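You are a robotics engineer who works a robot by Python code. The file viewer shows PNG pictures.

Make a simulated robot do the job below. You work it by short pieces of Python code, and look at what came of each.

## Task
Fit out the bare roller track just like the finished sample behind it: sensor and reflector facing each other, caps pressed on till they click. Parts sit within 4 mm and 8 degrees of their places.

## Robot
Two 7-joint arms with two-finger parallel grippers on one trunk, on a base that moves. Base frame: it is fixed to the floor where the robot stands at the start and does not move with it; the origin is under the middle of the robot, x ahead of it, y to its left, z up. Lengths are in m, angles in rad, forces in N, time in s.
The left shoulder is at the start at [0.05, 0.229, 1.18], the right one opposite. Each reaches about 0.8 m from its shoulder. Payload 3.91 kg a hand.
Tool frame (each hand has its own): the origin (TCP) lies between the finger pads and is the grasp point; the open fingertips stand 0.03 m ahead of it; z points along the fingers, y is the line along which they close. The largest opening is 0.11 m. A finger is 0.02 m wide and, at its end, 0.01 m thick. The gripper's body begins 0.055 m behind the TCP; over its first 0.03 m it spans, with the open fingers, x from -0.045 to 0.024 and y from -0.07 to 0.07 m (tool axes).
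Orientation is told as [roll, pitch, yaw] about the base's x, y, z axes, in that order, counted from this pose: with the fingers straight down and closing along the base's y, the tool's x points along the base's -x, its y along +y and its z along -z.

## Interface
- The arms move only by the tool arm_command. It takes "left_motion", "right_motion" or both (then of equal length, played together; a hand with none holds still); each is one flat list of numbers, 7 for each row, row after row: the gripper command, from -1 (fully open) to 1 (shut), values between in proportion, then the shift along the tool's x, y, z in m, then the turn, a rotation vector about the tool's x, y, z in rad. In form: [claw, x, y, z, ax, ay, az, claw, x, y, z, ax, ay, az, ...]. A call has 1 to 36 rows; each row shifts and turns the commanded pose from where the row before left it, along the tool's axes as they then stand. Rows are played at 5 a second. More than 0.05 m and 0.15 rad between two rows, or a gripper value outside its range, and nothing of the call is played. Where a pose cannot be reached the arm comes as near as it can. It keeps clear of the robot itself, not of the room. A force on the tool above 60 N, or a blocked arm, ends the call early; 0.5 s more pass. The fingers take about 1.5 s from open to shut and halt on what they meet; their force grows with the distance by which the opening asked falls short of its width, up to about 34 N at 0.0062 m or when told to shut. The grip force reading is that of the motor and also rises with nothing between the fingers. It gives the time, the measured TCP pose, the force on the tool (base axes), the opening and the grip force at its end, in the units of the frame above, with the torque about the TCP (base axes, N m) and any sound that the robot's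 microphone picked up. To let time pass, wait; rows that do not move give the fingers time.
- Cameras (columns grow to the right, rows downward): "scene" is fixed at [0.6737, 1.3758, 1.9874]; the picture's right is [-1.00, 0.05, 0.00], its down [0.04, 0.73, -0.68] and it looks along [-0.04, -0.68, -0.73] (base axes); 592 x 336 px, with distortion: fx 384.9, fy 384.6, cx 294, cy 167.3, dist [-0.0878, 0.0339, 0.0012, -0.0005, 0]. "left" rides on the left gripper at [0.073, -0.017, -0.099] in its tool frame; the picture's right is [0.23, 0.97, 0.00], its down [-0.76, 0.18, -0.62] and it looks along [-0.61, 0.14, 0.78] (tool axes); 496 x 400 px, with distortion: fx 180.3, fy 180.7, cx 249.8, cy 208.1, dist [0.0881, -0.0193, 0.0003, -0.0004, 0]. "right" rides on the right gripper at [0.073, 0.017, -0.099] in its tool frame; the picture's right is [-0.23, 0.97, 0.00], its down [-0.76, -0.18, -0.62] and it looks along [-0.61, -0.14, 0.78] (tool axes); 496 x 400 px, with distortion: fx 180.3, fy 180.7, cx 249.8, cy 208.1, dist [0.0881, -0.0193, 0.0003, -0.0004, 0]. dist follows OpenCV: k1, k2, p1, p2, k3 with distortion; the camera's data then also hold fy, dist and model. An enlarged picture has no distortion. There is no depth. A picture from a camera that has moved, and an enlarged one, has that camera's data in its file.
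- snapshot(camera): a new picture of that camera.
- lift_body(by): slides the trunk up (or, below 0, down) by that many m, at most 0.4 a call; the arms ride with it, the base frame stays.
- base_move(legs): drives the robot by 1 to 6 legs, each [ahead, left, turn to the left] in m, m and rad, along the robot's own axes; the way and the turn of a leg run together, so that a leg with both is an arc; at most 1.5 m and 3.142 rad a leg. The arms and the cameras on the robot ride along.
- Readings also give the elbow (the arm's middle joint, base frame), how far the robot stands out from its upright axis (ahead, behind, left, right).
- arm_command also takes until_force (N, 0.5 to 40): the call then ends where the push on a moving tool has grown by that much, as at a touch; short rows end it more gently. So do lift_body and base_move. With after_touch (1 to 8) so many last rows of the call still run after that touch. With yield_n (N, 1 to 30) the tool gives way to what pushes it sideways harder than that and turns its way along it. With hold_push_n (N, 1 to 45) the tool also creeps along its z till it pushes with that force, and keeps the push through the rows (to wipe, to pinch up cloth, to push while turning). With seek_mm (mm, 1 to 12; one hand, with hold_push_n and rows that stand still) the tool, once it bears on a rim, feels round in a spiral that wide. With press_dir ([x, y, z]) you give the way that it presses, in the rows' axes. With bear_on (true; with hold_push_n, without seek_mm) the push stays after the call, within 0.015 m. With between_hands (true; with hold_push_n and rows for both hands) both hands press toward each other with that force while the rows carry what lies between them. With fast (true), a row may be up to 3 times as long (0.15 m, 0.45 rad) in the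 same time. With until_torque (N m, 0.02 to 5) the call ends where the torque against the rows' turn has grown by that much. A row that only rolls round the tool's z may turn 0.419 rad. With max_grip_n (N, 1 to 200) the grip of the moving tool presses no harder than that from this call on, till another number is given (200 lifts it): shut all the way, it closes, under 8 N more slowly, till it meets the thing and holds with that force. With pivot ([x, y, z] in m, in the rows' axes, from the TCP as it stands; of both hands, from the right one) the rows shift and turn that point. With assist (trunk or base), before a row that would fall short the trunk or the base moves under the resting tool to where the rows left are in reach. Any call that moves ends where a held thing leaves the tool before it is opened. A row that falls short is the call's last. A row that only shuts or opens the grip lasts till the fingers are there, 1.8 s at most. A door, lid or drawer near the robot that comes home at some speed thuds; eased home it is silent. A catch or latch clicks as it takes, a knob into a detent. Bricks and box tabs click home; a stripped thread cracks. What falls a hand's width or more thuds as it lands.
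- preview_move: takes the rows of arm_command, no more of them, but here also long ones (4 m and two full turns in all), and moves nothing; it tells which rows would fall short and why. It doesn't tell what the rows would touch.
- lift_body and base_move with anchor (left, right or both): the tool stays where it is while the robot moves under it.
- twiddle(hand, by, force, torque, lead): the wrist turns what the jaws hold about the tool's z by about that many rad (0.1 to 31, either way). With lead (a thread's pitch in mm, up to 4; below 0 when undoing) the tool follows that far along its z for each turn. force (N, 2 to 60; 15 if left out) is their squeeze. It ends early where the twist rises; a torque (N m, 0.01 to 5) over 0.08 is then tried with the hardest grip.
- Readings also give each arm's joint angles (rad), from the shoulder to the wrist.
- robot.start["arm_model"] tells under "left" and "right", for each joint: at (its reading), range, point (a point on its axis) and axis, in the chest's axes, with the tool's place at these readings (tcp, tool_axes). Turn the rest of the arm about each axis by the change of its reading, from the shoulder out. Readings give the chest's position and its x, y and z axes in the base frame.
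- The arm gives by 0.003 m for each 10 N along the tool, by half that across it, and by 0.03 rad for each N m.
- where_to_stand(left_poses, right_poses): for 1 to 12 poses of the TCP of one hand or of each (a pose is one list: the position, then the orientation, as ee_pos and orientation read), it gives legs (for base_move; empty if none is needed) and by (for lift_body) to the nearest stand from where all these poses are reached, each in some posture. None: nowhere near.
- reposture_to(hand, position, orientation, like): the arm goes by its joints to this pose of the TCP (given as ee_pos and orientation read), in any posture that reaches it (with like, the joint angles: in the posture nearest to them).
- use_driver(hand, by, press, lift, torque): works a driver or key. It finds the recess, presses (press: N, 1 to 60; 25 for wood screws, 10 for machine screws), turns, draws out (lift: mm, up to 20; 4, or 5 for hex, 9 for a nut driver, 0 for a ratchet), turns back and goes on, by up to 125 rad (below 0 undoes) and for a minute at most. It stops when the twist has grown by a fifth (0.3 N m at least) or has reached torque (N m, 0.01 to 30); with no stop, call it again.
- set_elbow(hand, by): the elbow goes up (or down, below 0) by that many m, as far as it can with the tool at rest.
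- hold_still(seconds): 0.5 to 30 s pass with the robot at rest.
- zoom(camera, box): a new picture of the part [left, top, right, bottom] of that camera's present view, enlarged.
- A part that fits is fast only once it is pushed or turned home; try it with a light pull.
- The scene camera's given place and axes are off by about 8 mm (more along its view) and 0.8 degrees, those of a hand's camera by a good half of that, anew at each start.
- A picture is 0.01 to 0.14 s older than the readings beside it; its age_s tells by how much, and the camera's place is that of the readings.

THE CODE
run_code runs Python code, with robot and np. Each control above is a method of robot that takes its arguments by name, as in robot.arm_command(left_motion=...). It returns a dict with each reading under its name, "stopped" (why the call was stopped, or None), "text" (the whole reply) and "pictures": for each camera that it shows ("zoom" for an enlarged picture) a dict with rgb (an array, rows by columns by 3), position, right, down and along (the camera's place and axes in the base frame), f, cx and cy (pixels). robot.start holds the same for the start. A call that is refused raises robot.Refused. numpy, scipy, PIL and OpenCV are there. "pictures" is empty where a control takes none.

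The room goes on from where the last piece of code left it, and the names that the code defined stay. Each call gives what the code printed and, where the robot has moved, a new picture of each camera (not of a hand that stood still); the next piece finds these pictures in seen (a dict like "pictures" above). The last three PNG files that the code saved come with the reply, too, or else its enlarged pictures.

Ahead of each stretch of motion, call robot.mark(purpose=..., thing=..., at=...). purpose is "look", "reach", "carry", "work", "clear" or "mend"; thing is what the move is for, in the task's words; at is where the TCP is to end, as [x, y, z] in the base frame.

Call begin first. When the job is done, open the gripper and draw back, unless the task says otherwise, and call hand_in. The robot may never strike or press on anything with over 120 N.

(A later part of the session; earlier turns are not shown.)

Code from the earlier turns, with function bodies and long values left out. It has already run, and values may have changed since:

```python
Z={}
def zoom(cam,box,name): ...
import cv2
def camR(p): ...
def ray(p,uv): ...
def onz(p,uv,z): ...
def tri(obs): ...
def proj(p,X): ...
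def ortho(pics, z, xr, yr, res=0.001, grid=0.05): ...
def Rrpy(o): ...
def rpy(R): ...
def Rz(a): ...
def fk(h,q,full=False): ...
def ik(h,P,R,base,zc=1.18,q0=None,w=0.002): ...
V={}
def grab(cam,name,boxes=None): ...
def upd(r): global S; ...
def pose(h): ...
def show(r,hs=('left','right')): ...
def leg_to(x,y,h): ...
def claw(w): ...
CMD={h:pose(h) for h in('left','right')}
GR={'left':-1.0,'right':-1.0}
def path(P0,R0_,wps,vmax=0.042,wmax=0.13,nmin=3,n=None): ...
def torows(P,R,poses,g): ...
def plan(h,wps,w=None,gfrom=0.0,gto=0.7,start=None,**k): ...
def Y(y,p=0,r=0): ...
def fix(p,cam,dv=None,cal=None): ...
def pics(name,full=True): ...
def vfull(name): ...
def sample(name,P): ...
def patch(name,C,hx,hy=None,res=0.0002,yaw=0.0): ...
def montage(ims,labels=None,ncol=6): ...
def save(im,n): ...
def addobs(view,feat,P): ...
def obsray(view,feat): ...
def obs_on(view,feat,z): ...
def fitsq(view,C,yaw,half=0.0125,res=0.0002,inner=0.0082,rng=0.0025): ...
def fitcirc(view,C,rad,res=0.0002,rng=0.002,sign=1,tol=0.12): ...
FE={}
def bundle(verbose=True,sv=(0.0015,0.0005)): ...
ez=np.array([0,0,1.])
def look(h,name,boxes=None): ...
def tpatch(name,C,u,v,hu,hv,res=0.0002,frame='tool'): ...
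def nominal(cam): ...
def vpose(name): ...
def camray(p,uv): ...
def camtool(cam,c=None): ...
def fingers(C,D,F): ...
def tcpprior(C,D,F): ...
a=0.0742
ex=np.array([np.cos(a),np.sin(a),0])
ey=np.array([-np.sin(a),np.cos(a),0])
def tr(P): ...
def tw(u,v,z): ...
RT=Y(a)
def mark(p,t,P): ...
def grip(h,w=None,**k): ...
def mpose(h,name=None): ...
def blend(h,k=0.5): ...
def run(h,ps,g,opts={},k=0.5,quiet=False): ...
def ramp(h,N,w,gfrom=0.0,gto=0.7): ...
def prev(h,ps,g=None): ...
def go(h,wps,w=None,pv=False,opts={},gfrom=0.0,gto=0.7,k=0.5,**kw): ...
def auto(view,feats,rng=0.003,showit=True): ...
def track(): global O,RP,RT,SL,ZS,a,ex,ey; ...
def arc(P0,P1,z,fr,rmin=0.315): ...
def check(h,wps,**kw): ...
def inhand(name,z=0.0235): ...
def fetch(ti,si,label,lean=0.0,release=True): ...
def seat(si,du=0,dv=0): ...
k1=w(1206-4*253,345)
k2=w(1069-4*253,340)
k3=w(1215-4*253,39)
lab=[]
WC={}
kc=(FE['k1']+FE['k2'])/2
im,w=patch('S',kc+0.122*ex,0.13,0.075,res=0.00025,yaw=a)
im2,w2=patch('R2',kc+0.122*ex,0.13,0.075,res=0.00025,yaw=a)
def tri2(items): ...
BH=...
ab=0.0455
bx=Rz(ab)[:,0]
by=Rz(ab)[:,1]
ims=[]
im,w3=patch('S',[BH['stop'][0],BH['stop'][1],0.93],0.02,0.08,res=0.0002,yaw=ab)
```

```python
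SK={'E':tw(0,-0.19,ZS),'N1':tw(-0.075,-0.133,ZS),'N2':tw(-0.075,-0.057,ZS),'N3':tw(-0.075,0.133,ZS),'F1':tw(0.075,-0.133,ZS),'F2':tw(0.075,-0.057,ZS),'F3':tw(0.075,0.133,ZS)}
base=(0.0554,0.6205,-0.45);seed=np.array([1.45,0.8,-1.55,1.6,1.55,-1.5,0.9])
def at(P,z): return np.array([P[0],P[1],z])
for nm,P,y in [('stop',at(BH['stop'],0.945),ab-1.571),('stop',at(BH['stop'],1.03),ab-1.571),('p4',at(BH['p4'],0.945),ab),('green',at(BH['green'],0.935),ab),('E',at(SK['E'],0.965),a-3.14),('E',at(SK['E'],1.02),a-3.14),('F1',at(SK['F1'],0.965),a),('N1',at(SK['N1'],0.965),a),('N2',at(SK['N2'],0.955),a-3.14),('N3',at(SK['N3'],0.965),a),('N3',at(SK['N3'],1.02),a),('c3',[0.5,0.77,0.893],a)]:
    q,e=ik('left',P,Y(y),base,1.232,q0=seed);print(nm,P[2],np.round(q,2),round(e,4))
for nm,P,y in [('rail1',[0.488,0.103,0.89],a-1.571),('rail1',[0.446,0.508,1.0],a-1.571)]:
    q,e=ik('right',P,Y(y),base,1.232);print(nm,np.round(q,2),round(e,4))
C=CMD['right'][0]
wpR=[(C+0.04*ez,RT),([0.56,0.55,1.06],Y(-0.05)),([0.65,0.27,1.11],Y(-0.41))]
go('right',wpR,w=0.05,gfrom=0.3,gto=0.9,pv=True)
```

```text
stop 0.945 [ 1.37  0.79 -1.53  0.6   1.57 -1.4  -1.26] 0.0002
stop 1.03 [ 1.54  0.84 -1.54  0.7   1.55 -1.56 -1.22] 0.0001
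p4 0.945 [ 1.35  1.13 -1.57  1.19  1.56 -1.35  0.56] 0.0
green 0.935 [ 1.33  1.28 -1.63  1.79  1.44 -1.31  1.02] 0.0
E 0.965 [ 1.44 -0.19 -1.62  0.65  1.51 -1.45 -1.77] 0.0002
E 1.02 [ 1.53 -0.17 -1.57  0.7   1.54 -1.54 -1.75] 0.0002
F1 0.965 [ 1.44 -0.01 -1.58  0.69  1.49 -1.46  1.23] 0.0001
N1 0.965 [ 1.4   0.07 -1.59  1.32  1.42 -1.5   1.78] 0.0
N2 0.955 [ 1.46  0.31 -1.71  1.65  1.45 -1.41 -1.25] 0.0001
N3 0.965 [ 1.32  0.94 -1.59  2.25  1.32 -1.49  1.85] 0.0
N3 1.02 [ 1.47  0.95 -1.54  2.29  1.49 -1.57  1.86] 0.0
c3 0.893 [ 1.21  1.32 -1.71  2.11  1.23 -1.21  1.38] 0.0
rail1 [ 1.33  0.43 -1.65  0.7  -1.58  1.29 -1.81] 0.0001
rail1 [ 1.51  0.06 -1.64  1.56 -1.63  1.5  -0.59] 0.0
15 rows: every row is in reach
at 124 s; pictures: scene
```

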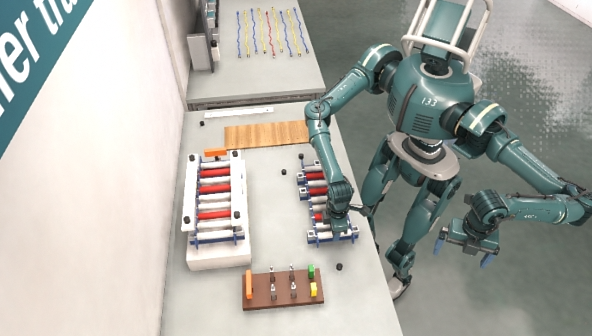

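```python
mark('clear','ninth roller',[0.65,0.27,1.11])
go('right',wpR,w=0.05,gfrom=0.3,gto=0.9)
look('right','R11')
leg=leg_to(0.0704,0.6105,-0.45);print(leg)
mark('reach','posts',[0.59,0.83,1.13])
r=upd(robot.base_move(legs=[leg]));show(r)
for h in('left','right'): CMD[h]=mpose(h)
look('left','L3')
```

```text
t 127.7 stopped None base [0.1492, 0.3294, 0.593] chest [0.1503, 0.33, 1.2322]
  right [0.6485, 0.2696, 1.109] [0.003, -0.001, -0.412] F [-1.2, 0.0, -0.3] T [0.0, 0.0, -0.04] w 0.0504 gf 0.1 q [1.677, 1.285, -1.463, 2.046, -1.449, 1.742, -1.367]
   rows 15 P [0.6494 0.2696 1.1094] err mm [-0.6 -0.4 -0.6] rot mrad [ 1.2 -2.4 -0.7]
[-0.061256182768345026, 0.2993986892300067, -1.043]
t 130.8 stopped None base [0.0699, 0.6134, -0.45] chest [0.0709, 0.6141, 1.233]
  left [0.5845, 0.8332, 1.1301] [0.0, -0.001, 0.134] F [-0.6, 0.0, -0.1] T [0.03, -0.02, -0.02] w 0.1099 gf 0.0 q [1.497, 1.452, -1.201, 1.92, 1.665, -1.852, 1.059]
  right [0.2738, 0.1538, 1.1102] [0.004, -0.004, -1.446] F [-0.9, -0.8, -0.3] T [-0.02, -0.04, -0.01] w 0.0504 gf 0.0 q [1.677, 1.285, -1.463, 2.046, -1.449, 1.742, -1.367]
at 131 s; pictures: scene, right, left, 404_zoom.png, 405_zoom.png, 406_zoom.png
```

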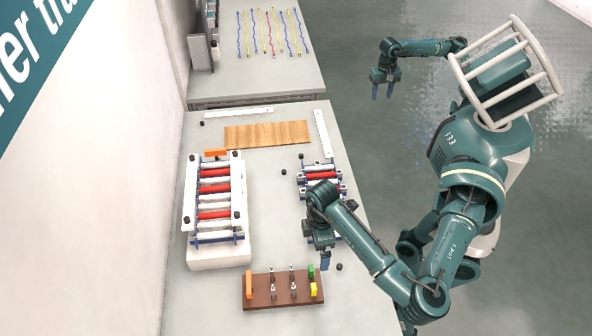

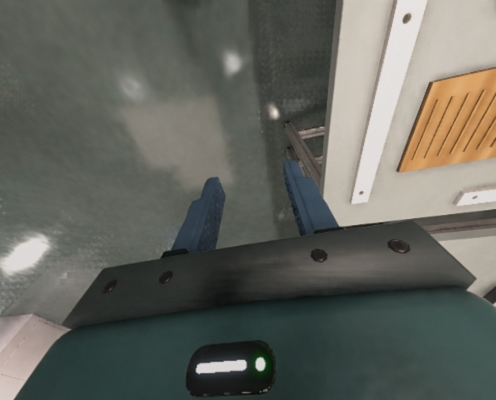

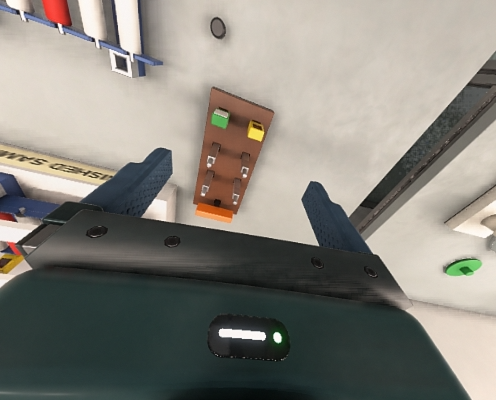

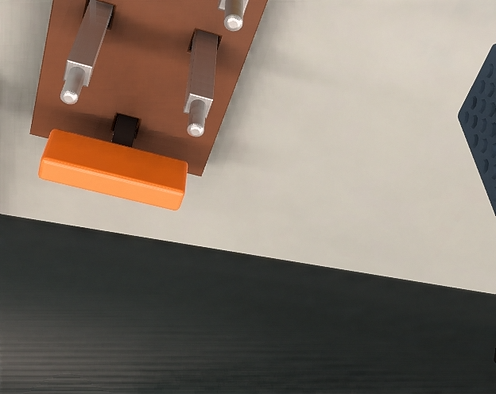

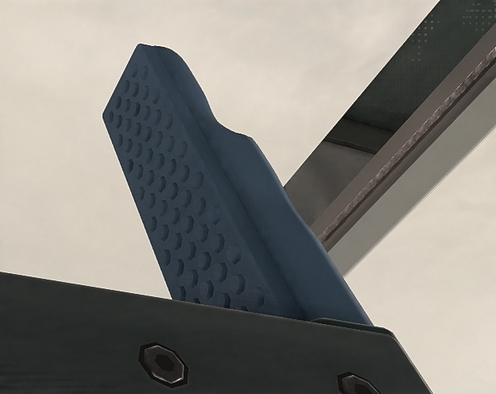

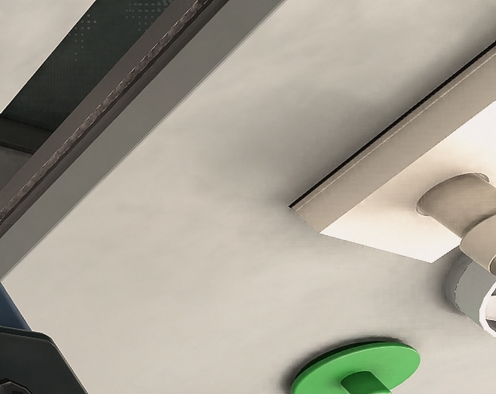

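```python
zoom('left',[0,195,84,285],'l3_s')
save(V['R11']['full']['rgb'],'r11')
V['L3']['tiles'].append(robot.zoom(camera='left',box=[190,80,290,160])['pictures']['zoom'])
V['L3']['tiles'].append(robot.zoom(camera='left',box=[180,145,280,225])['pictures']['zoom'])
FE['F3']=SK['F3'].copy();auto('L3',['F3'],showit=False)
k3=FE['k1']+0.245*bx;k4=FE['k2']+0.245*bx
ims=[];lab=[];WC={}
for f,C,ns in(('k1',FE['k1'],('L3',)),('k2',FE['k2'],('L3',)),('k3',k3,('L3','S')),('k4',k4,('L3','S')),('F3',SK['F3'],('L3',))):
    for n in ns:
        im,w_=patch(n,C,0.0135,res=0.00015,yaw=a);ims.append(im);lab.append(n+f);WC[(n,f)]=w_
save(montage(ims,lab,7),'m')
```

```text
l3_s (394, 496, 3) {'position': array([0.5157, 0.8058, 1.2292]), 'right': array([-0.3557,  0.9346,  0.0003]), 'down': array([0.7306, 0.2779, 0.6237]), 'along': array([ 0.5829,  0.2221, -0.7816]), 'f': 841.8, 'cx': 1136.7, 'cy': 57.8, 'age_s': 0.055}
L3 F3 [ 0.8  -1.29  0.  ]
at 131 s; pictures: l3_s.png, r11.png, m.png
```

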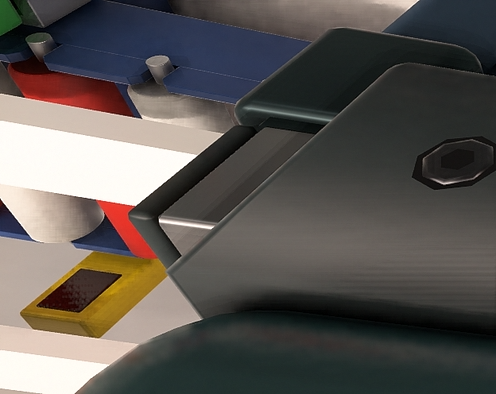

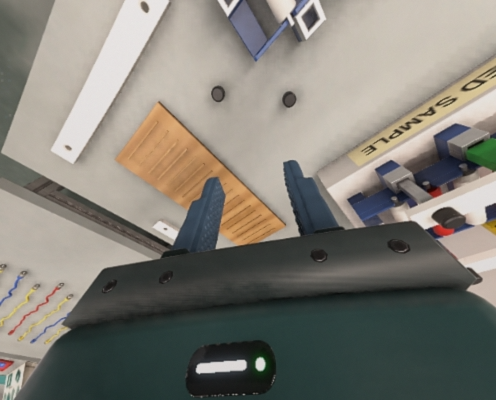

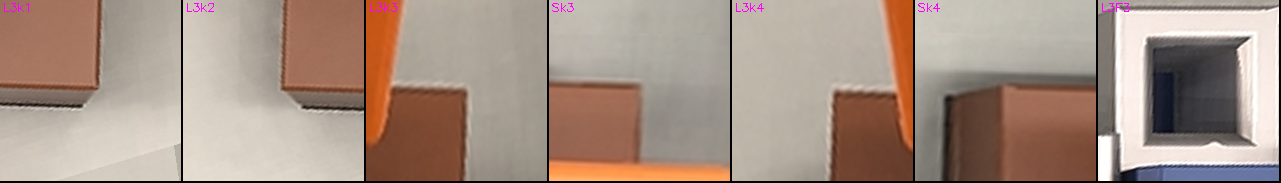

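```python
for (n,f),uv in {('L3','k1'):(99,89),('L3','k2'):(282-183,89),('L3','k3'):(467-366,89),('S','k3'):(641-549,85),('L3','k4'):(833-732,90),('S','k4'):(1002-915,86)}.items():
    addobs(n,f,WC[(n,f)](*uv))
bundle();track()
SK={'E':tw(0,-0.19,ZS),'N1':tw(-0.075,-0.133,ZS),'N2':tw(-0.075,-0.057,ZS),'N3':tw(-0.075,0.133,ZS),'F1':tw(0.075,-0.133,ZS),'F2':tw(0.075,-0.057,ZS),'F3':tw(0.075,0.133,ZS)}
ZB=np.mean([FE[k][2] for k in('k1','k2','k3','k4')]);kc=np.mean([FE[k] for k in('k1','k2','k3','k4')],0)
d=FE['k3']+FE['k4']-FE['k1']-FE['k2'];ab=np.arctan2(d[1],d[0]);bx=Rz(ab)[:,0];by=Rz(ab)[:,1];print(ab,ZB,kc)
ims=[]
for z in(ZB,0.94):
    im,w=patch('L3',at(kc,z),0.13,0.06,res=0.00025,yaw=ab)
    for k,P in BH.items():
        X=P-w(0,0);cv2.drawMarker(im,(int(round(-X@by/0.00025)),int(round(-X@bx/0.00025))),(255,0,255),0,14)
    ims.append(im)
save(montage(ims,None,2),'m')
for p in V['R11']['tiles']:
    uv=proj(p,[0.83,0.39,0.99])[0]
    if 0<uv[0]<496 and 0<uv[1]<394: save(p['rgb'],'m2')
```

```text
left [ 4.6  3.1 -0.2  5.   4.2 -2.9] sd [1.7 1.4 1.  0.3 0.8 1. ]
right [-4.1 -6.1  2.1 -0.7 -0.   0.9] sd [1.5 1.2 0.9 0.3 0.8 1. ]
scene [ 8.7 -7.3  5.4  3.9 -5.1  1.8] sd [2.4 2.3 1.9 3.6 3.8 3.3]
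L0 [-0.1  0.6  0.4 -0.2  0.5  0.5]
L1 [ 1.   0.1  1.1 -2.8  1.3  1.1]
L2 [ 0.5  0.1  0.2 -0.8  0.5  0.9]
L3 [ 0.4 -0.3 -0.  -0.6  0.8 -0.2]
R0 [ 0.1 -0.4  0.7  0.3  0.6  0.3]
R1 [-0.1  0.8 -0.3 -0.5 -0.1 -0.3]
R10 [-0.1  0.4  1.2 -0.3  0.2 -0.1]
R2 [-0.5 -0.2  0.1  0.6 -0.3  0.2]
R3 [ 0.3  0.7 -0.9 -0.2 -0.  -0.8]
R6 [ 0.3 -0.7 -0.2  0.9 -0.2  0.5]
R8 [-0.7 -0.4  0.4  0.4  0.2  0.5]
R9 [ 0.2 -0.5 -1.2 -0.5 -0.1 -1.2]
Rh1 [-0.1  1.2 -0.3 -0.1  1.2 -0.2]
Rh2 [-0.2  0.3  0.2  0.2 -0.  -0.1]
Rh3 [ 0.   0.3  0.3 -0.2  0.4 -1.2]
E [0.5349 0.324  0.9044] sd [0.5 0.3 1.3]
F3 [0.5859 0.6514 0.9045] sd [0.7 0.6 1.3]
N1 [0.456  0.3752 0.9045] sd [0.4 0.2 1.3]
N2 [0.4504 0.4509 0.9045] sd [0.4 0.3 1.3]
N3 [0.4361 0.6402 0.9045] sd [0.5 0.3 1.3]
b1 [0.5606 0.3829 0.8861] sd [0.6 0.4 1.4]
b2 [0.5008 0.3784 0.8862] sd [0.5 0.3 1.4]
b3 [0.5406 0.6479 0.8863] sd [0.7 0.4 1.5]
b4 [0.481  0.6434 0.8865] sd [0.6 0.3 1.4]
h1 [0.4782 0.2354 0.8673] sd [0.4 0.3 1.3]
h2 [ 0.4981 -0.0299  0.8672] sd [0.5 0.4 1.3]
h3 [ 0.7314 -0.0696  0.8673] sd [0.9 0.6 1.3]
h4 [ 0.9974 -0.0507  0.8673] sd [1.3 1.4 1.3]
k1 [0.5688 0.7675 0.8794] sd [0.7 0.4 1.4]
k2 [0.5638 0.8773 0.8797] sd [0.7 0.5 1.4]
k3 [0.8143 0.7781 0.8782] sd [1.4 0.7 2. ]
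k4 [0.8093 0.8883 0.8783] sd [1.4 0.7 1.9]
t1 [0.5451 0.1607 0.8667] sd [0.4 0.4 1.3]
t2 [0.5564 0.0114 0.8666] sd [0.4 0.4 1.3]
rms mm 0.19094125411143117 worst [(('S', 'N1'), np.float64(0.78)), (('S', 'N2'), np.float64(0.53)), (('S', 'k2'), np.float64(0.46)), (('S', 'h1'), np.float64(0.45)), (('S', 'b1'), np.float64(0.44))]
track [0.5208 0.5132 0.    ] 0.07447161032181837 0.9044464862723662 max res 0.0002339875609339015
0.044146422382628905 0.8788711492510723 [0.689  0.8278 0.8789]
at 131 s; pictures: m.png, m2.png
```

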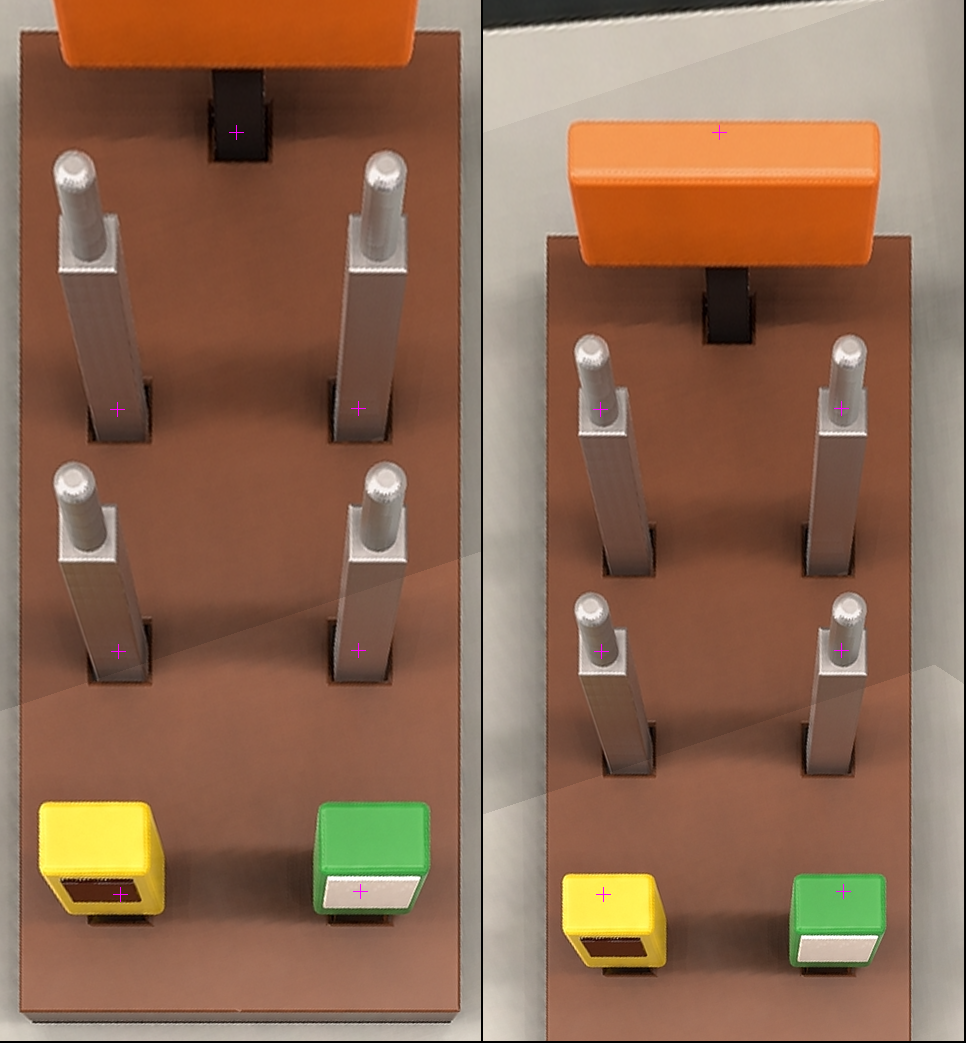

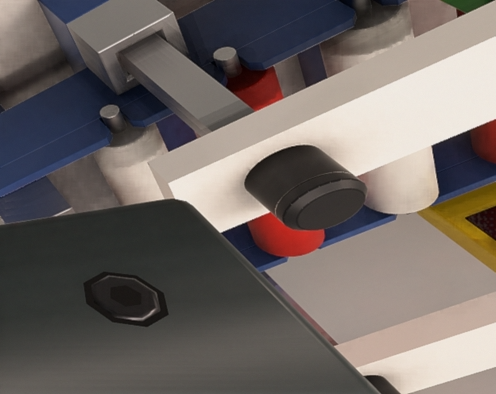

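```python
ZB=0.879
BH={k:at(kc+u*bx+v*by,ZB) for k,(u,v) in dict(green=(-0.0926,-0.03),yellow=(-0.0926,0.03),p1=(-0.0326,-0.03),p2=(-0.0326,0.03),p3=(0.0274,-0.03),p4=(0.0274,0.03),stop=(0.0975,0)).items()}
RB=Y(ab)
G=at(BH['p3'],0.945)
mark('reach','first post',G)
wp=[(at(G-0.02*bx,1.05),RB),(at(G,1.0),RB),(at(G,0.975),RB),(G,RB)]
check('left',wp)
ps=path(*CMD['left'],wp[:2],vmax=0.03)
ps=path(*CMD['left'],wp,vmax=0.025)
run('left',ps,ramp('left',len(ps),0.03,0,0.5))
BOXL=[[190,60,290,140],[190,120,300,230],[130,20,250,120],[260,20,380,120]]
look('left','La',BOXL)
def marks(im,w,P,half=None,yaw=None,res=0.0002):
    X=P-w(0,0);e1=(w(0,0)-w(0,1))/res;e2=(w(0,0)-w(1,0))/res;c=-X@e2/res;r_=-X@e1/res
    cv2.drawMarker(im,(int(round(c)),int(round(r_))),(255,0,255),0,10)
    if half is not None:
        hx,hy=np.broadcast_to(half,2);cv2.rectangle(im,(int(round(c-hy/res)),int(round(r_-hx/res))),(int(round(c+hy/res)),int(round(r_+hx/res))),(255,0,255),1)
def pickview(n,key,ztop,half):
    P,R=vpose(n);ims=[]
    im,w=patch(n,BH[key],0.02,res=0.0001,yaw=ab);marks(im,w,BH[key],0.0077,res=0.0001);ims.append(im)
    im,w=patch(n,at(BH[key],ztop),0.02,max(0.02,np.max(half)+0.004),res=0.0001,yaw=ab);marks(im,w,at(BH[key],ztop),half,res=0.0001);ims.append(im)
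    save(np.hstack(ims),'m');print('hand by camera',P,'hole in tool axes',R.T@(BH[key]-P))
pickview('La','p3',0.94,0.006)
```

```text
t 133.8 stopped None base [0.0697, 0.613, -0.448] chest [0.0704, 0.6136, 1.2323]
  left [0.7183, 0.799, 0.9455] [0.0, 0.0, 0.044] F [0.8, -0.4, 0.2] T [-0.02, 0.01, -0.02] w 0.0297 gf 0.0 q [1.21, 1.058, -1.339, 1.281, 1.426, -1.44, 0.702]
   rows 13 P [0.7188 0.7979 0.9448] err mm [ 1.  -1.1 -0.2] rot mrad [ 0.2  0.7 -0. ]
hand by camera [0.7193 0.7969 0.9441] hole in tool axes [0.0013 0.0022 0.0651]
at 134 s; pictures: scene, left, m.png
```

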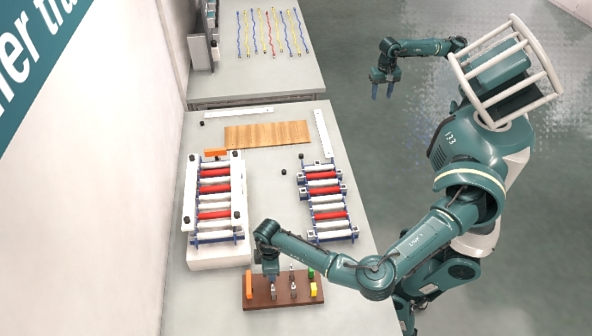

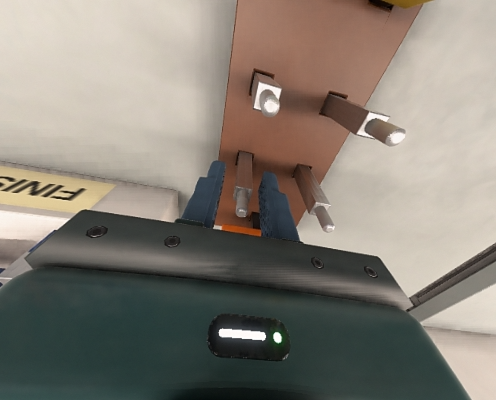

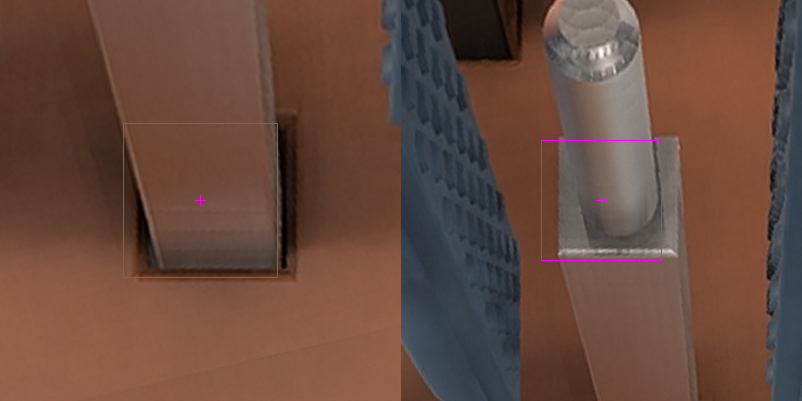

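```python
grip('left')
C=CMD['left'][0]
RT=Y(a)
H=at(SK['F1']+0.001*ex,0.997)
mark('carry','first post',at(H,0.965))
wp=[(at(C,0.98),RB),(at(C-0.03*by-0.005*bx,1.025),RB),([0.66,0.58,1.035],RT),(at(H,1.02),RT),(H,RT)]
check('left',wp);go('left',wp)
look('left','Lb');V['Lb']['tiles']+=[robot.zoom(camera='left',box=b)['pictures']['zoom'] for b in([205,105,288,172],[205,150,288,217])]
def postview(n,x0,z0=0.045,hz=0.05,hy=0.016):
    im,wl=tpatch(n,[x0,0,z0],[0,0,1],[0,1,0],hz,hy,res=0.0001)
    for z in np.arange(np.ceil((z0-hz)*100)/100,z0+hz,0.01):
        c=int(round((z-z0+hz)/0.0001));cv2.line(im,(c,0),(c,30),(255,0,255),1);cv2.putText(im,'%.2f'%z,(c+2,20),0,0.4,(255,0,255))
    for y in(-0.006,0.006): r_=int(round((y+hy)/0.0001));cv2.line(im,(0,r_),(im.shape[1],r_),(255,0,255),1)
    return im
def sockview(n,key):
    im,w=patch(n,SK[key],0.02,0.05,res=0.0001,yaw=a);marks(im,w,SK[key],0.0125,res=0.0001);marks(im,w,SK[key],0.0082,res=0.0001);return im
save(np.vstack([postview('Lb',0.007),sockview('Lb','F1')]),'m')
P,R=vpose('Lb');print(tr(P),rpy(R),tr(P+R@np.array([0.001,0,0.08])))
```

```text
t 134.5 stopped None base [0.0697, 0.613, -0.448] chest [0.0704, 0.6136, 1.2323]
  left [0.7184, 0.799, 0.9454] [0.0, 0.0, 0.044] F [-0.2, 0.0, -0.8] T [0.05, 0.02, 0.01] w 0.0111 gf 33.6 q [1.21, 1.058, -1.339, 1.281, 1.426, -1.44, 0.702]
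t 138.3 stopped None base [0.0697, 0.613, -0.448] chest [0.0705, 0.6136, 1.2351]
  left [0.6068, 0.3871, 0.9954] [-0.005, -0.003, 0.071] F [-0.2, 0.2, -0.5] T [0.0, 0.0, 0.02] w 0.011 gf 34.6 q [1.4, 0.056, -1.391, 0.869, 1.328, -1.587, 1.312]
   rows 17 P [0.6071 0.3867 0.9952] err mm [ 0.6  0.5 -1.8] rot mrad [-3.1 -2.  -2.8]
[ 0.0769 -0.133   0.9949] [-0.0014 -0.0006  0.0724] [ 0.076  -0.1331  0.9149]
at 138 s; pictures: scene, left, m.png
```

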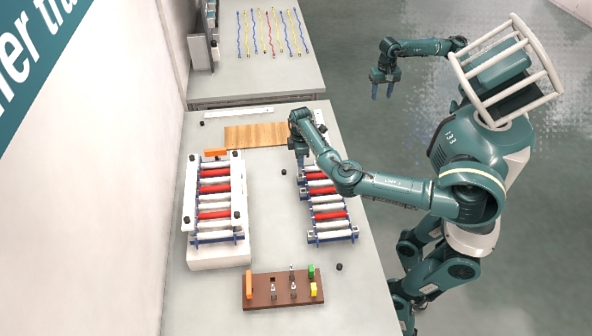

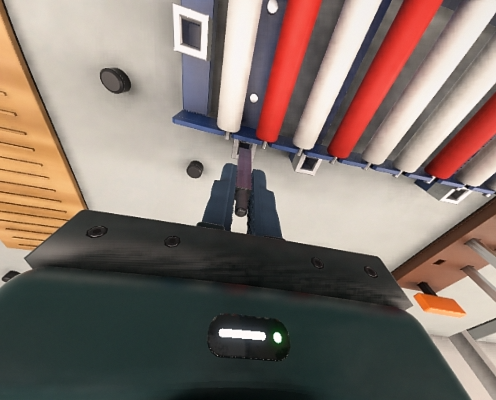

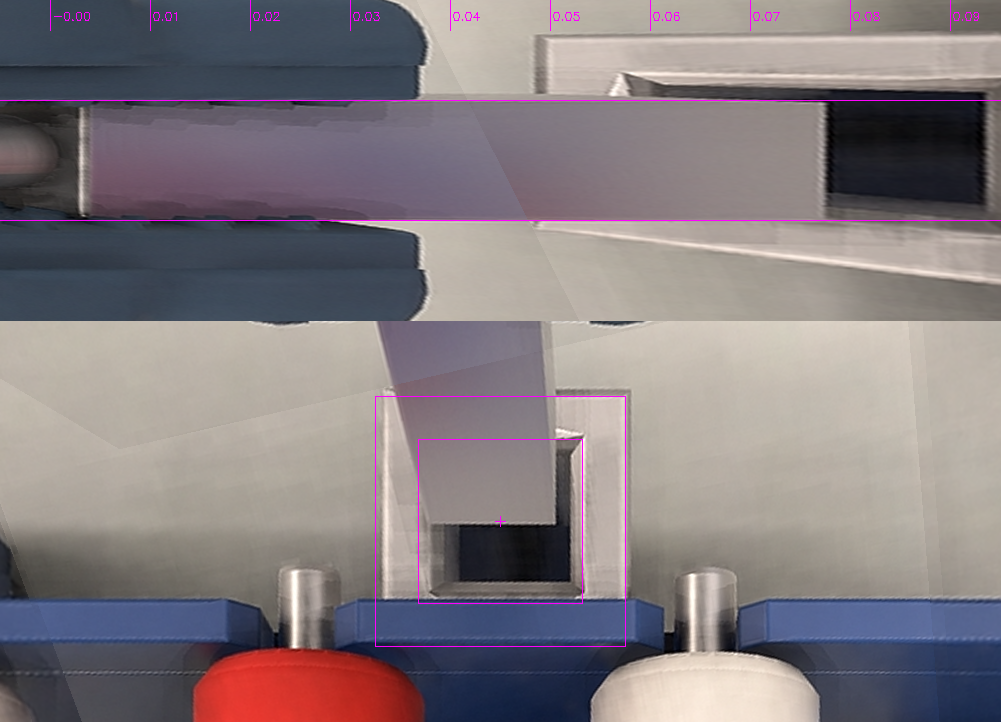

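```python
def insert(h,du,dv,zend,R=None,force=7,v=0.004,zmid=0.004):
    C=CMD[h][0];R=CMD[h][1] if R is None else R;t=C-du*ex-dv*ey
    r=go(h,[(at(t,C[2]-zmid),R),(at(t,zend),R)],vmax=v,opts={'until_force':force});return r
r=insert('left',0.001,0.0007,0.959,RT,v=0.0035)
look('left','Lc',[[205,105,288,172],[205,150,288,217]])
save(np.vstack([postview('Lc',0.006),sockview('Lc','F1')]),'m')
```

```text
t 141.5 stopped stopped in row 13 (left hand): the force on the tool changed by as much as was asked; the commanded pose now lies on the row's line, as far along as the tool got base [0.0697, 0.613, -0.448] chest [0.0703, 0.6136, 1.235]
  left [0.6051, 0.3868, 0.9638] [-0.003, -0.002, 0.075] F [0.8, 0.5, 1.3] T [-0.04, 0.02, 0.01] w 0.011 gf 34.5 q [1.347, 0.042, -1.4, 0.836, 1.297, -1.538, 1.297]
   rows 13 P [0.6051 0.3867 0.9635] err mm [-0.7  1.   4.5] rot mrad [-1.9 -1.1 -0.6]
at 142 s; pictures: scene, left, m.png
```

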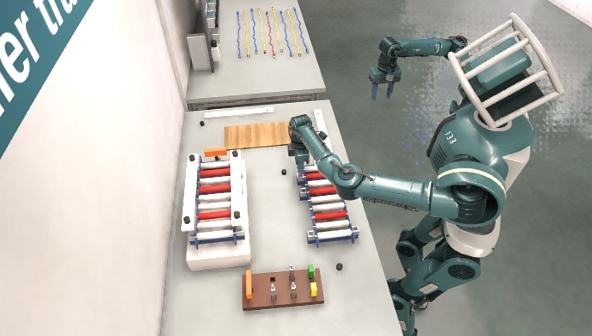

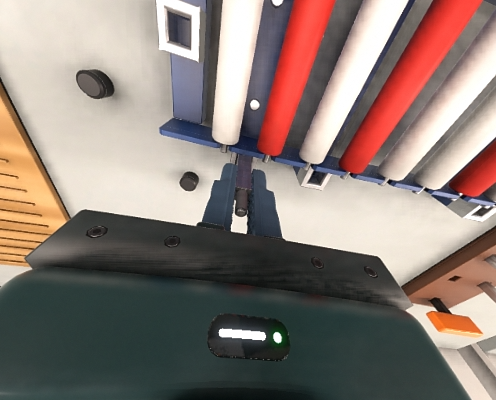

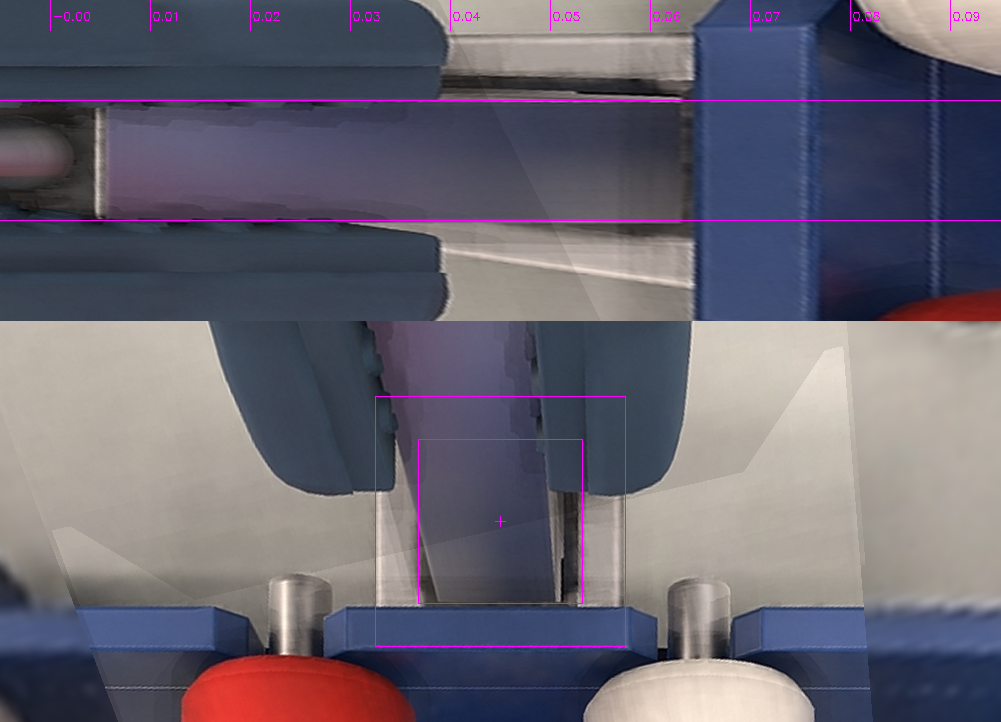

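```python
def withdraw_to(h,wrel,wps,w,label,G,vmax=0.042):
    mark('clear','part in its socket',CMD[h][0]+0.05*ez);grip(h,wrel)
    mark('reach',label,G);check(h,wps,vmax=vmax)
    ps=path(*CMD[h],wps,vmax=vmax);return run(h,ps,ramp(h,len(ps),w,0.3,0.7))
def down_grip(h,G,R,wmin,wmax,v=0.018):
    ps=path(*CMD[h],[(G,R)],vmax=v);r=run(h,ps+[ps[-1]],[GR[h]]*len(ps)+[1.0])
    if r['stopped'] or not wmin<r[h+'_grip_width']<wmax: raise RuntimeError('grip')
HB=[[205,105,288,172],[205,150,288,217],[130,0,250,100]]
def hoverview(n,key,x0=0.006,zb=0.08,hy=0.016):
    look('left',n,HB);save(np.vstack([postview(n,x0,hy=hy),sockview(n,key)]),'m')
    P,R=vpose(n);print('by camera: hand minus socket (u,v) mm',np.round((tr(P+R@np.array([0,0,zb]))-tr(SK[key]))*1000,1),rpy(R))
C=CMD['left'][0];G=at(BH['p1'],0.945)
withdraw_to('left',0.03,[(at(C,1.005),RT),(at(C+0.04*ey,1.035),RT),(at(G-0.05*by,1.03),RB),(at(G,1.0),RB)],0.03,'second post',G)
down_grip('left',G,RB,0.009,0.013)
H=at(SK['N1'],0.994);C=CMD['left'][0]
mark('carry','second post',at(H,0.964))
wp=[(at(C,0.98),RB),(at(C-0.03*by-0.01*bx,1.03),RB),([0.55,0.57,1.04],RT),(at(H,1.02),RT),(H,RT)]
check('left',wp);go('left',wp)
hoverview('Ld','N1')
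```

```text
t 142.3 stopped None base [0.0697, 0.613, -0.448] chest [0.0704, 0.6136, 1.2351]
  left [0.6051, 0.3868, 0.9637] [-0.003, -0.002, 0.075] F [-0.7, 0.2, 0.0] T [0.0, -0.01, 0.0] w 0.0299 gf 0.0 q [1.347, 0.042, -1.4, 0.836, 1.297, -1.538, 1.297]
t 145.6 stopped None base [0.0697, 0.613, -0.448] chest [0.0705, 0.6136, 1.2356]
  left [0.6576, 0.7966, 1.0002] [0.002, 0.004, 0.045] F [0.6, -0.3, -0.2] T [0.0, -0.02, 0.01] w 0.0299 gf 0.1 q [1.194, 1.225, -1.232, 1.641, 1.443, -1.564, 0.885]
   rows 14 P [0.658  0.7961 0.9994] err mm [ 0.2 -0.3 -0.6] rot mrad [1.9 2.9 1.2]
t 147.7 stopped None base [0.0697, 0.613, -0.448] chest [0.0704, 0.6131, 1.2369]
  left [0.6572, 0.797, 0.9463] [0.005, -0.001, 0.043] F [0.3, -0.2, -1.4] T [-0.02, 0.02, -0.03] w 0.0108 gf 34.1 q [1.124, 1.201, -1.306, 1.599, 1.408, -1.426, 0.878]
   rows 7 P [0.6574 0.7961 0.9465] err mm [-0.4 -0.3  1.5] rot mrad [ 4.1  1.2 -1.1]
t 151.9 stopped None base [0.0697, 0.613, -0.448] chest [0.0707, 0.6138, 1.2345]
  left [0.4572, 0.3739, 0.9957] [0.0, -0.002, 0.081] F [0.3, 0.4, -0.8] T [0.0, 0.02, -0.02] w 0.0108 gf 34.0 q [1.325, 0.08, -1.414, 1.408, 1.306, -1.663, 1.822]
   rows 19 P [0.4574 0.3742 0.9952] err mm [ 1.5 -0.8  1.2] rot mrad [-0.5 -0.7  5.6]
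by camera: hand minus socket (u,v) mm [ 1.6 -0.7 10.2] [-0.001   0.0007  0.0792]
at 152 s; pictures: scene, left, m.png
```

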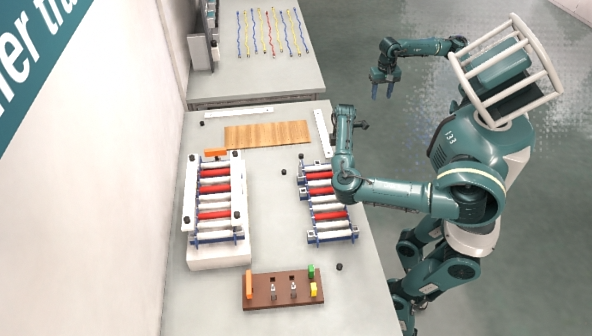

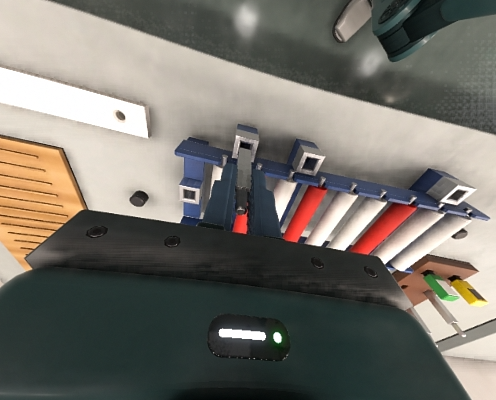

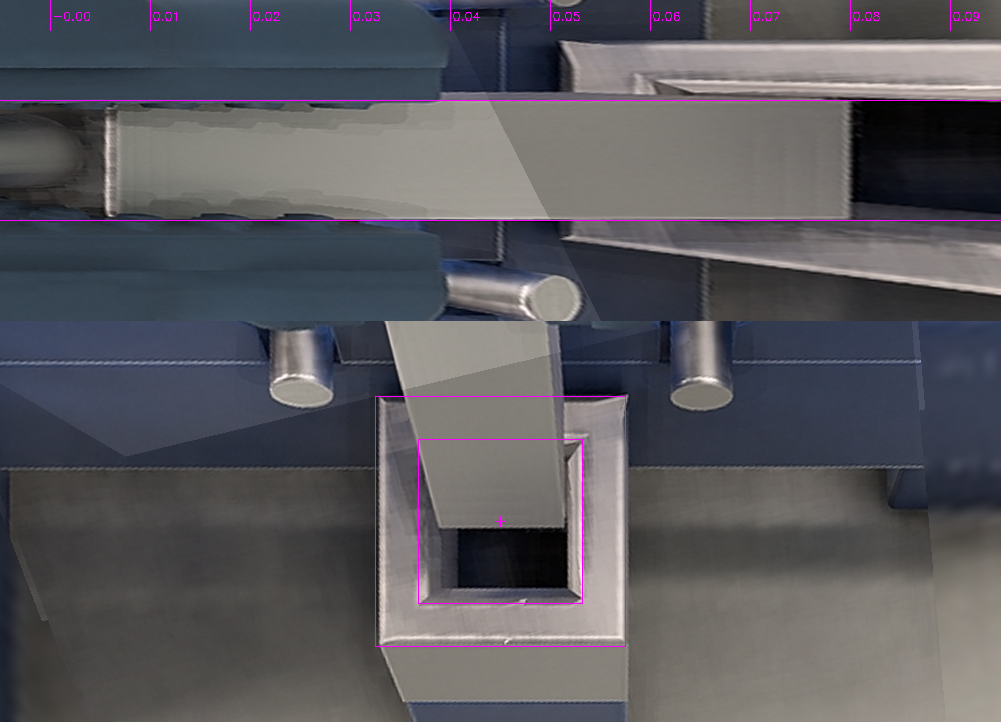

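```python
r=insert('left',0.0018,-0.0004,0.962,RT,v=0.0045)
look('left','Le',HB[:2]);save(np.vstack([postview('Le',0.006),sockview('Le','N1')]),'m')
```

```text
t 154.4 stopped stopped in row 10 (left hand): the force on the tool changed by as much as was asked; the commanded pose now lies on the row's line, as far along as the tool got base [0.0697, 0.613, -0.448] chest [0.0706, 0.6139, 1.2344]
  left [0.4548, 0.3758, 0.9667] [0.0, -0.001, 0.071] F [-0.6, -0.5, 1.1] T [0.03, -0.01, 0.0] w 0.0108 gf 34.2 q [1.279, 0.075, -1.44, 1.393, 1.264, -1.621, 1.808]
   rows 10 P [0.4555 0.3749 0.9666] err mm [ 0.6 -0.   4.6] rot mrad [-0.3 -1.4 -3.6]
at 154 s; pictures: scene, left, m.png
```

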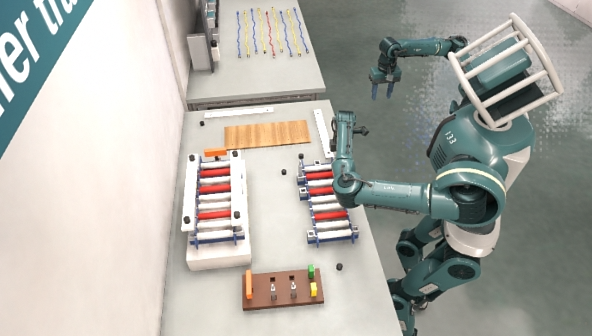

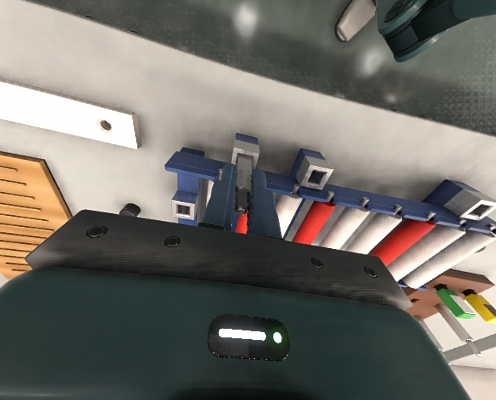

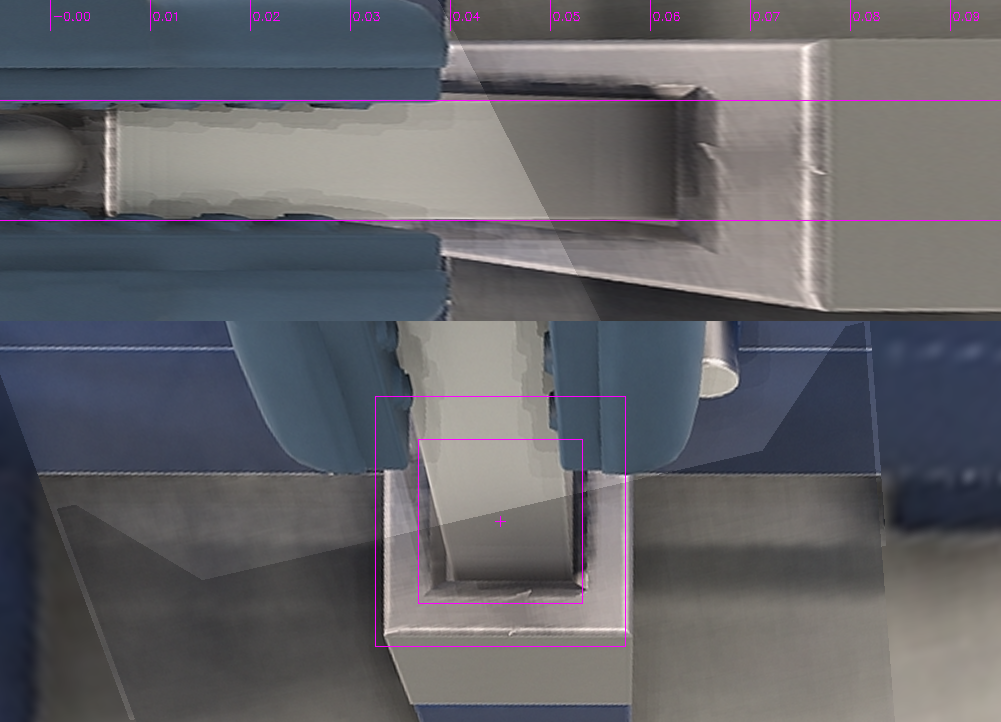

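```python
C=CMD['left'][0];G=at(BH['yellow'],0.938)
withdraw_to('left',0.03,[(at(C,1.005),RT),(at(C+0.04*ey+0.02*ex,1.035),RT),([0.53,0.62,1.03],RT),(at(G-0.03*by-0.01*bx,1.01),RB),(at(G,0.985),RB)],0.04,'sensor (yellow)',G)
down_grip('left',G,RB,0.02,0.026)
H=at(SK['F2'],0.9865);C=CMD['left'][0]
mark('carry','sensor (yellow)',at(H,0.957))
wp=[(at(C,0.985),RB),(at(C-0.025*by,1.025),RB),([0.595,0.66,1.03],RT),(at(H+0.012*ey,1.02),RT),(H,RT)]
check('left',wp);go('left',wp)
hoverview('Lf','F2',zb=0.073)
```

```text
t 155.2 stopped None base [0.0697, 0.613, -0.448] chest [0.0707, 0.6138, 1.2345]
  left [0.4548, 0.3758, 0.9666] [0.0, -0.001, 0.071] F [1.0, 0.1, -0.3] T [0.01, 0.03, 0.0] w 0.03 gf 0.0 q [1.278, 0.075, -1.44, 1.395, 1.264, -1.621, 1.808]
t 158.9 stopped None base [0.0697, 0.613, -0.448] chest [0.0707, 0.6138, 1.2347]
  left [0.5935, 0.8546, 0.9851] [0.002, 0.003, 0.052] F [0.8, -0.8, -0.7] T [0.01, -0.02, 0.01] w 0.0396 gf 0.0 q [1.056, 1.506, -1.225, 1.897, 1.487, -1.424, 0.887]
   rows 16 P [0.5938 0.8542 0.9856] err mm [-1.4  0.6  0.6] rot mrad [2.1 3.9 7.5]
t 160.8 stopped None base [0.0697, 0.613, -0.448] chest [0.0707, 0.6138, 1.2347]
  left [0.5946, 0.8542, 0.9396] [0.002, -0.006, 0.039] F [0.3, 0.6, 0.6] T [0.02, 0.01, -0.02] w 0.0229 gf 33.9 q [0.972, 1.47, -1.276, 1.859, 1.422, -1.299, 0.887]
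   rows 6 P [0.5943 0.8539 0.9387] err mm [-0.9  0.2  0.7] rot mrad [ 1.8 -5.1 -4.7]
t 164.2 stopped None base [0.0697, 0.613, -0.448] chest [0.0711, 0.6135, 1.2353]
  left [0.6003, 0.4625, 0.9859] [-0.004, -0.001, 0.08] F [0.3, -0.9, -0.3] T [0.02, 0.0, 0.0] w 0.0229 gf 33.7 q [1.311, 0.337, -1.339, 1.272, 1.293, -1.63, 1.422]
   rows 15 P [0.6006 0.4618 0.9857] err mm [ 0.7 -0.1 -0.8] rot mrad [-3.3 -0.6  5.5]
by camera: hand minus socket (u,v) mm [ 0.9 -1.1  8. ] [-0.0027  0.0004  0.08  ]
at 164 s; pictures: scene, left, m.png
```

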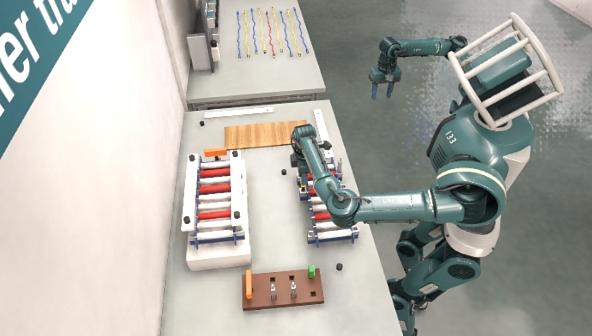

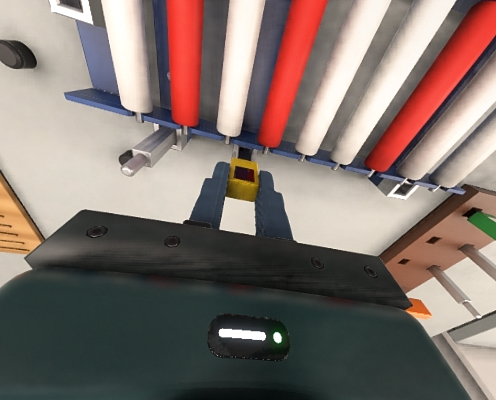

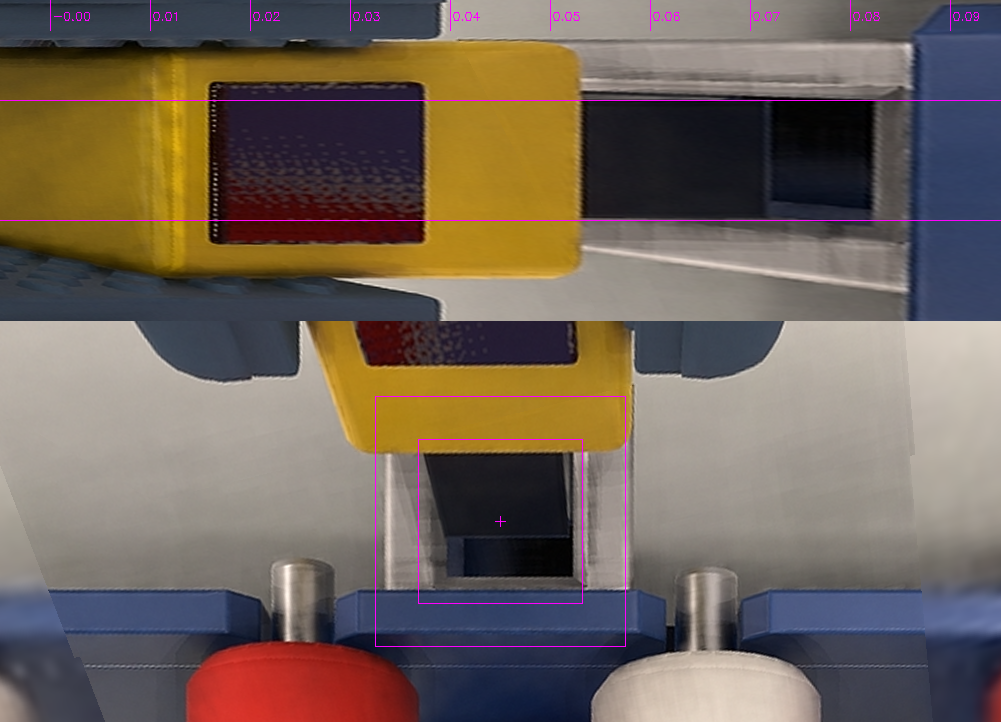

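```python
r=insert('left',0.0002,-0.0001,0.9545,RT,v=0.0045)
look('left','Lg',HB[:2]);save(np.vstack([postview('Lg',0.006),sockview('Lg','F2')]),'m')
```

```text
t 166.9 stopped stopped in row 10 (left hand): the force on the tool changed by as much as was asked; the commanded pose now lies on the row's line, as far along as the tool got base [0.0697, 0.613, -0.448] chest [0.0711, 0.6135, 1.2353]
  left [0.5993, 0.4618, 0.9587] [-0.001, 0.003, 0.071] F [0.1, 1.4, -1.3] T [0.0, 0.03, -0.01] w 0.0229 gf 33.6 q [1.267, 0.33, -1.351, 1.248, 1.262, -1.587, 1.4]
   rows 10 P [0.5996 0.4616 0.9587] err mm [-0.4 -0.4  4.2] rot mrad [-1.5  1.3 -3.1]
at 167 s; pictures: scene, left, m.png
```

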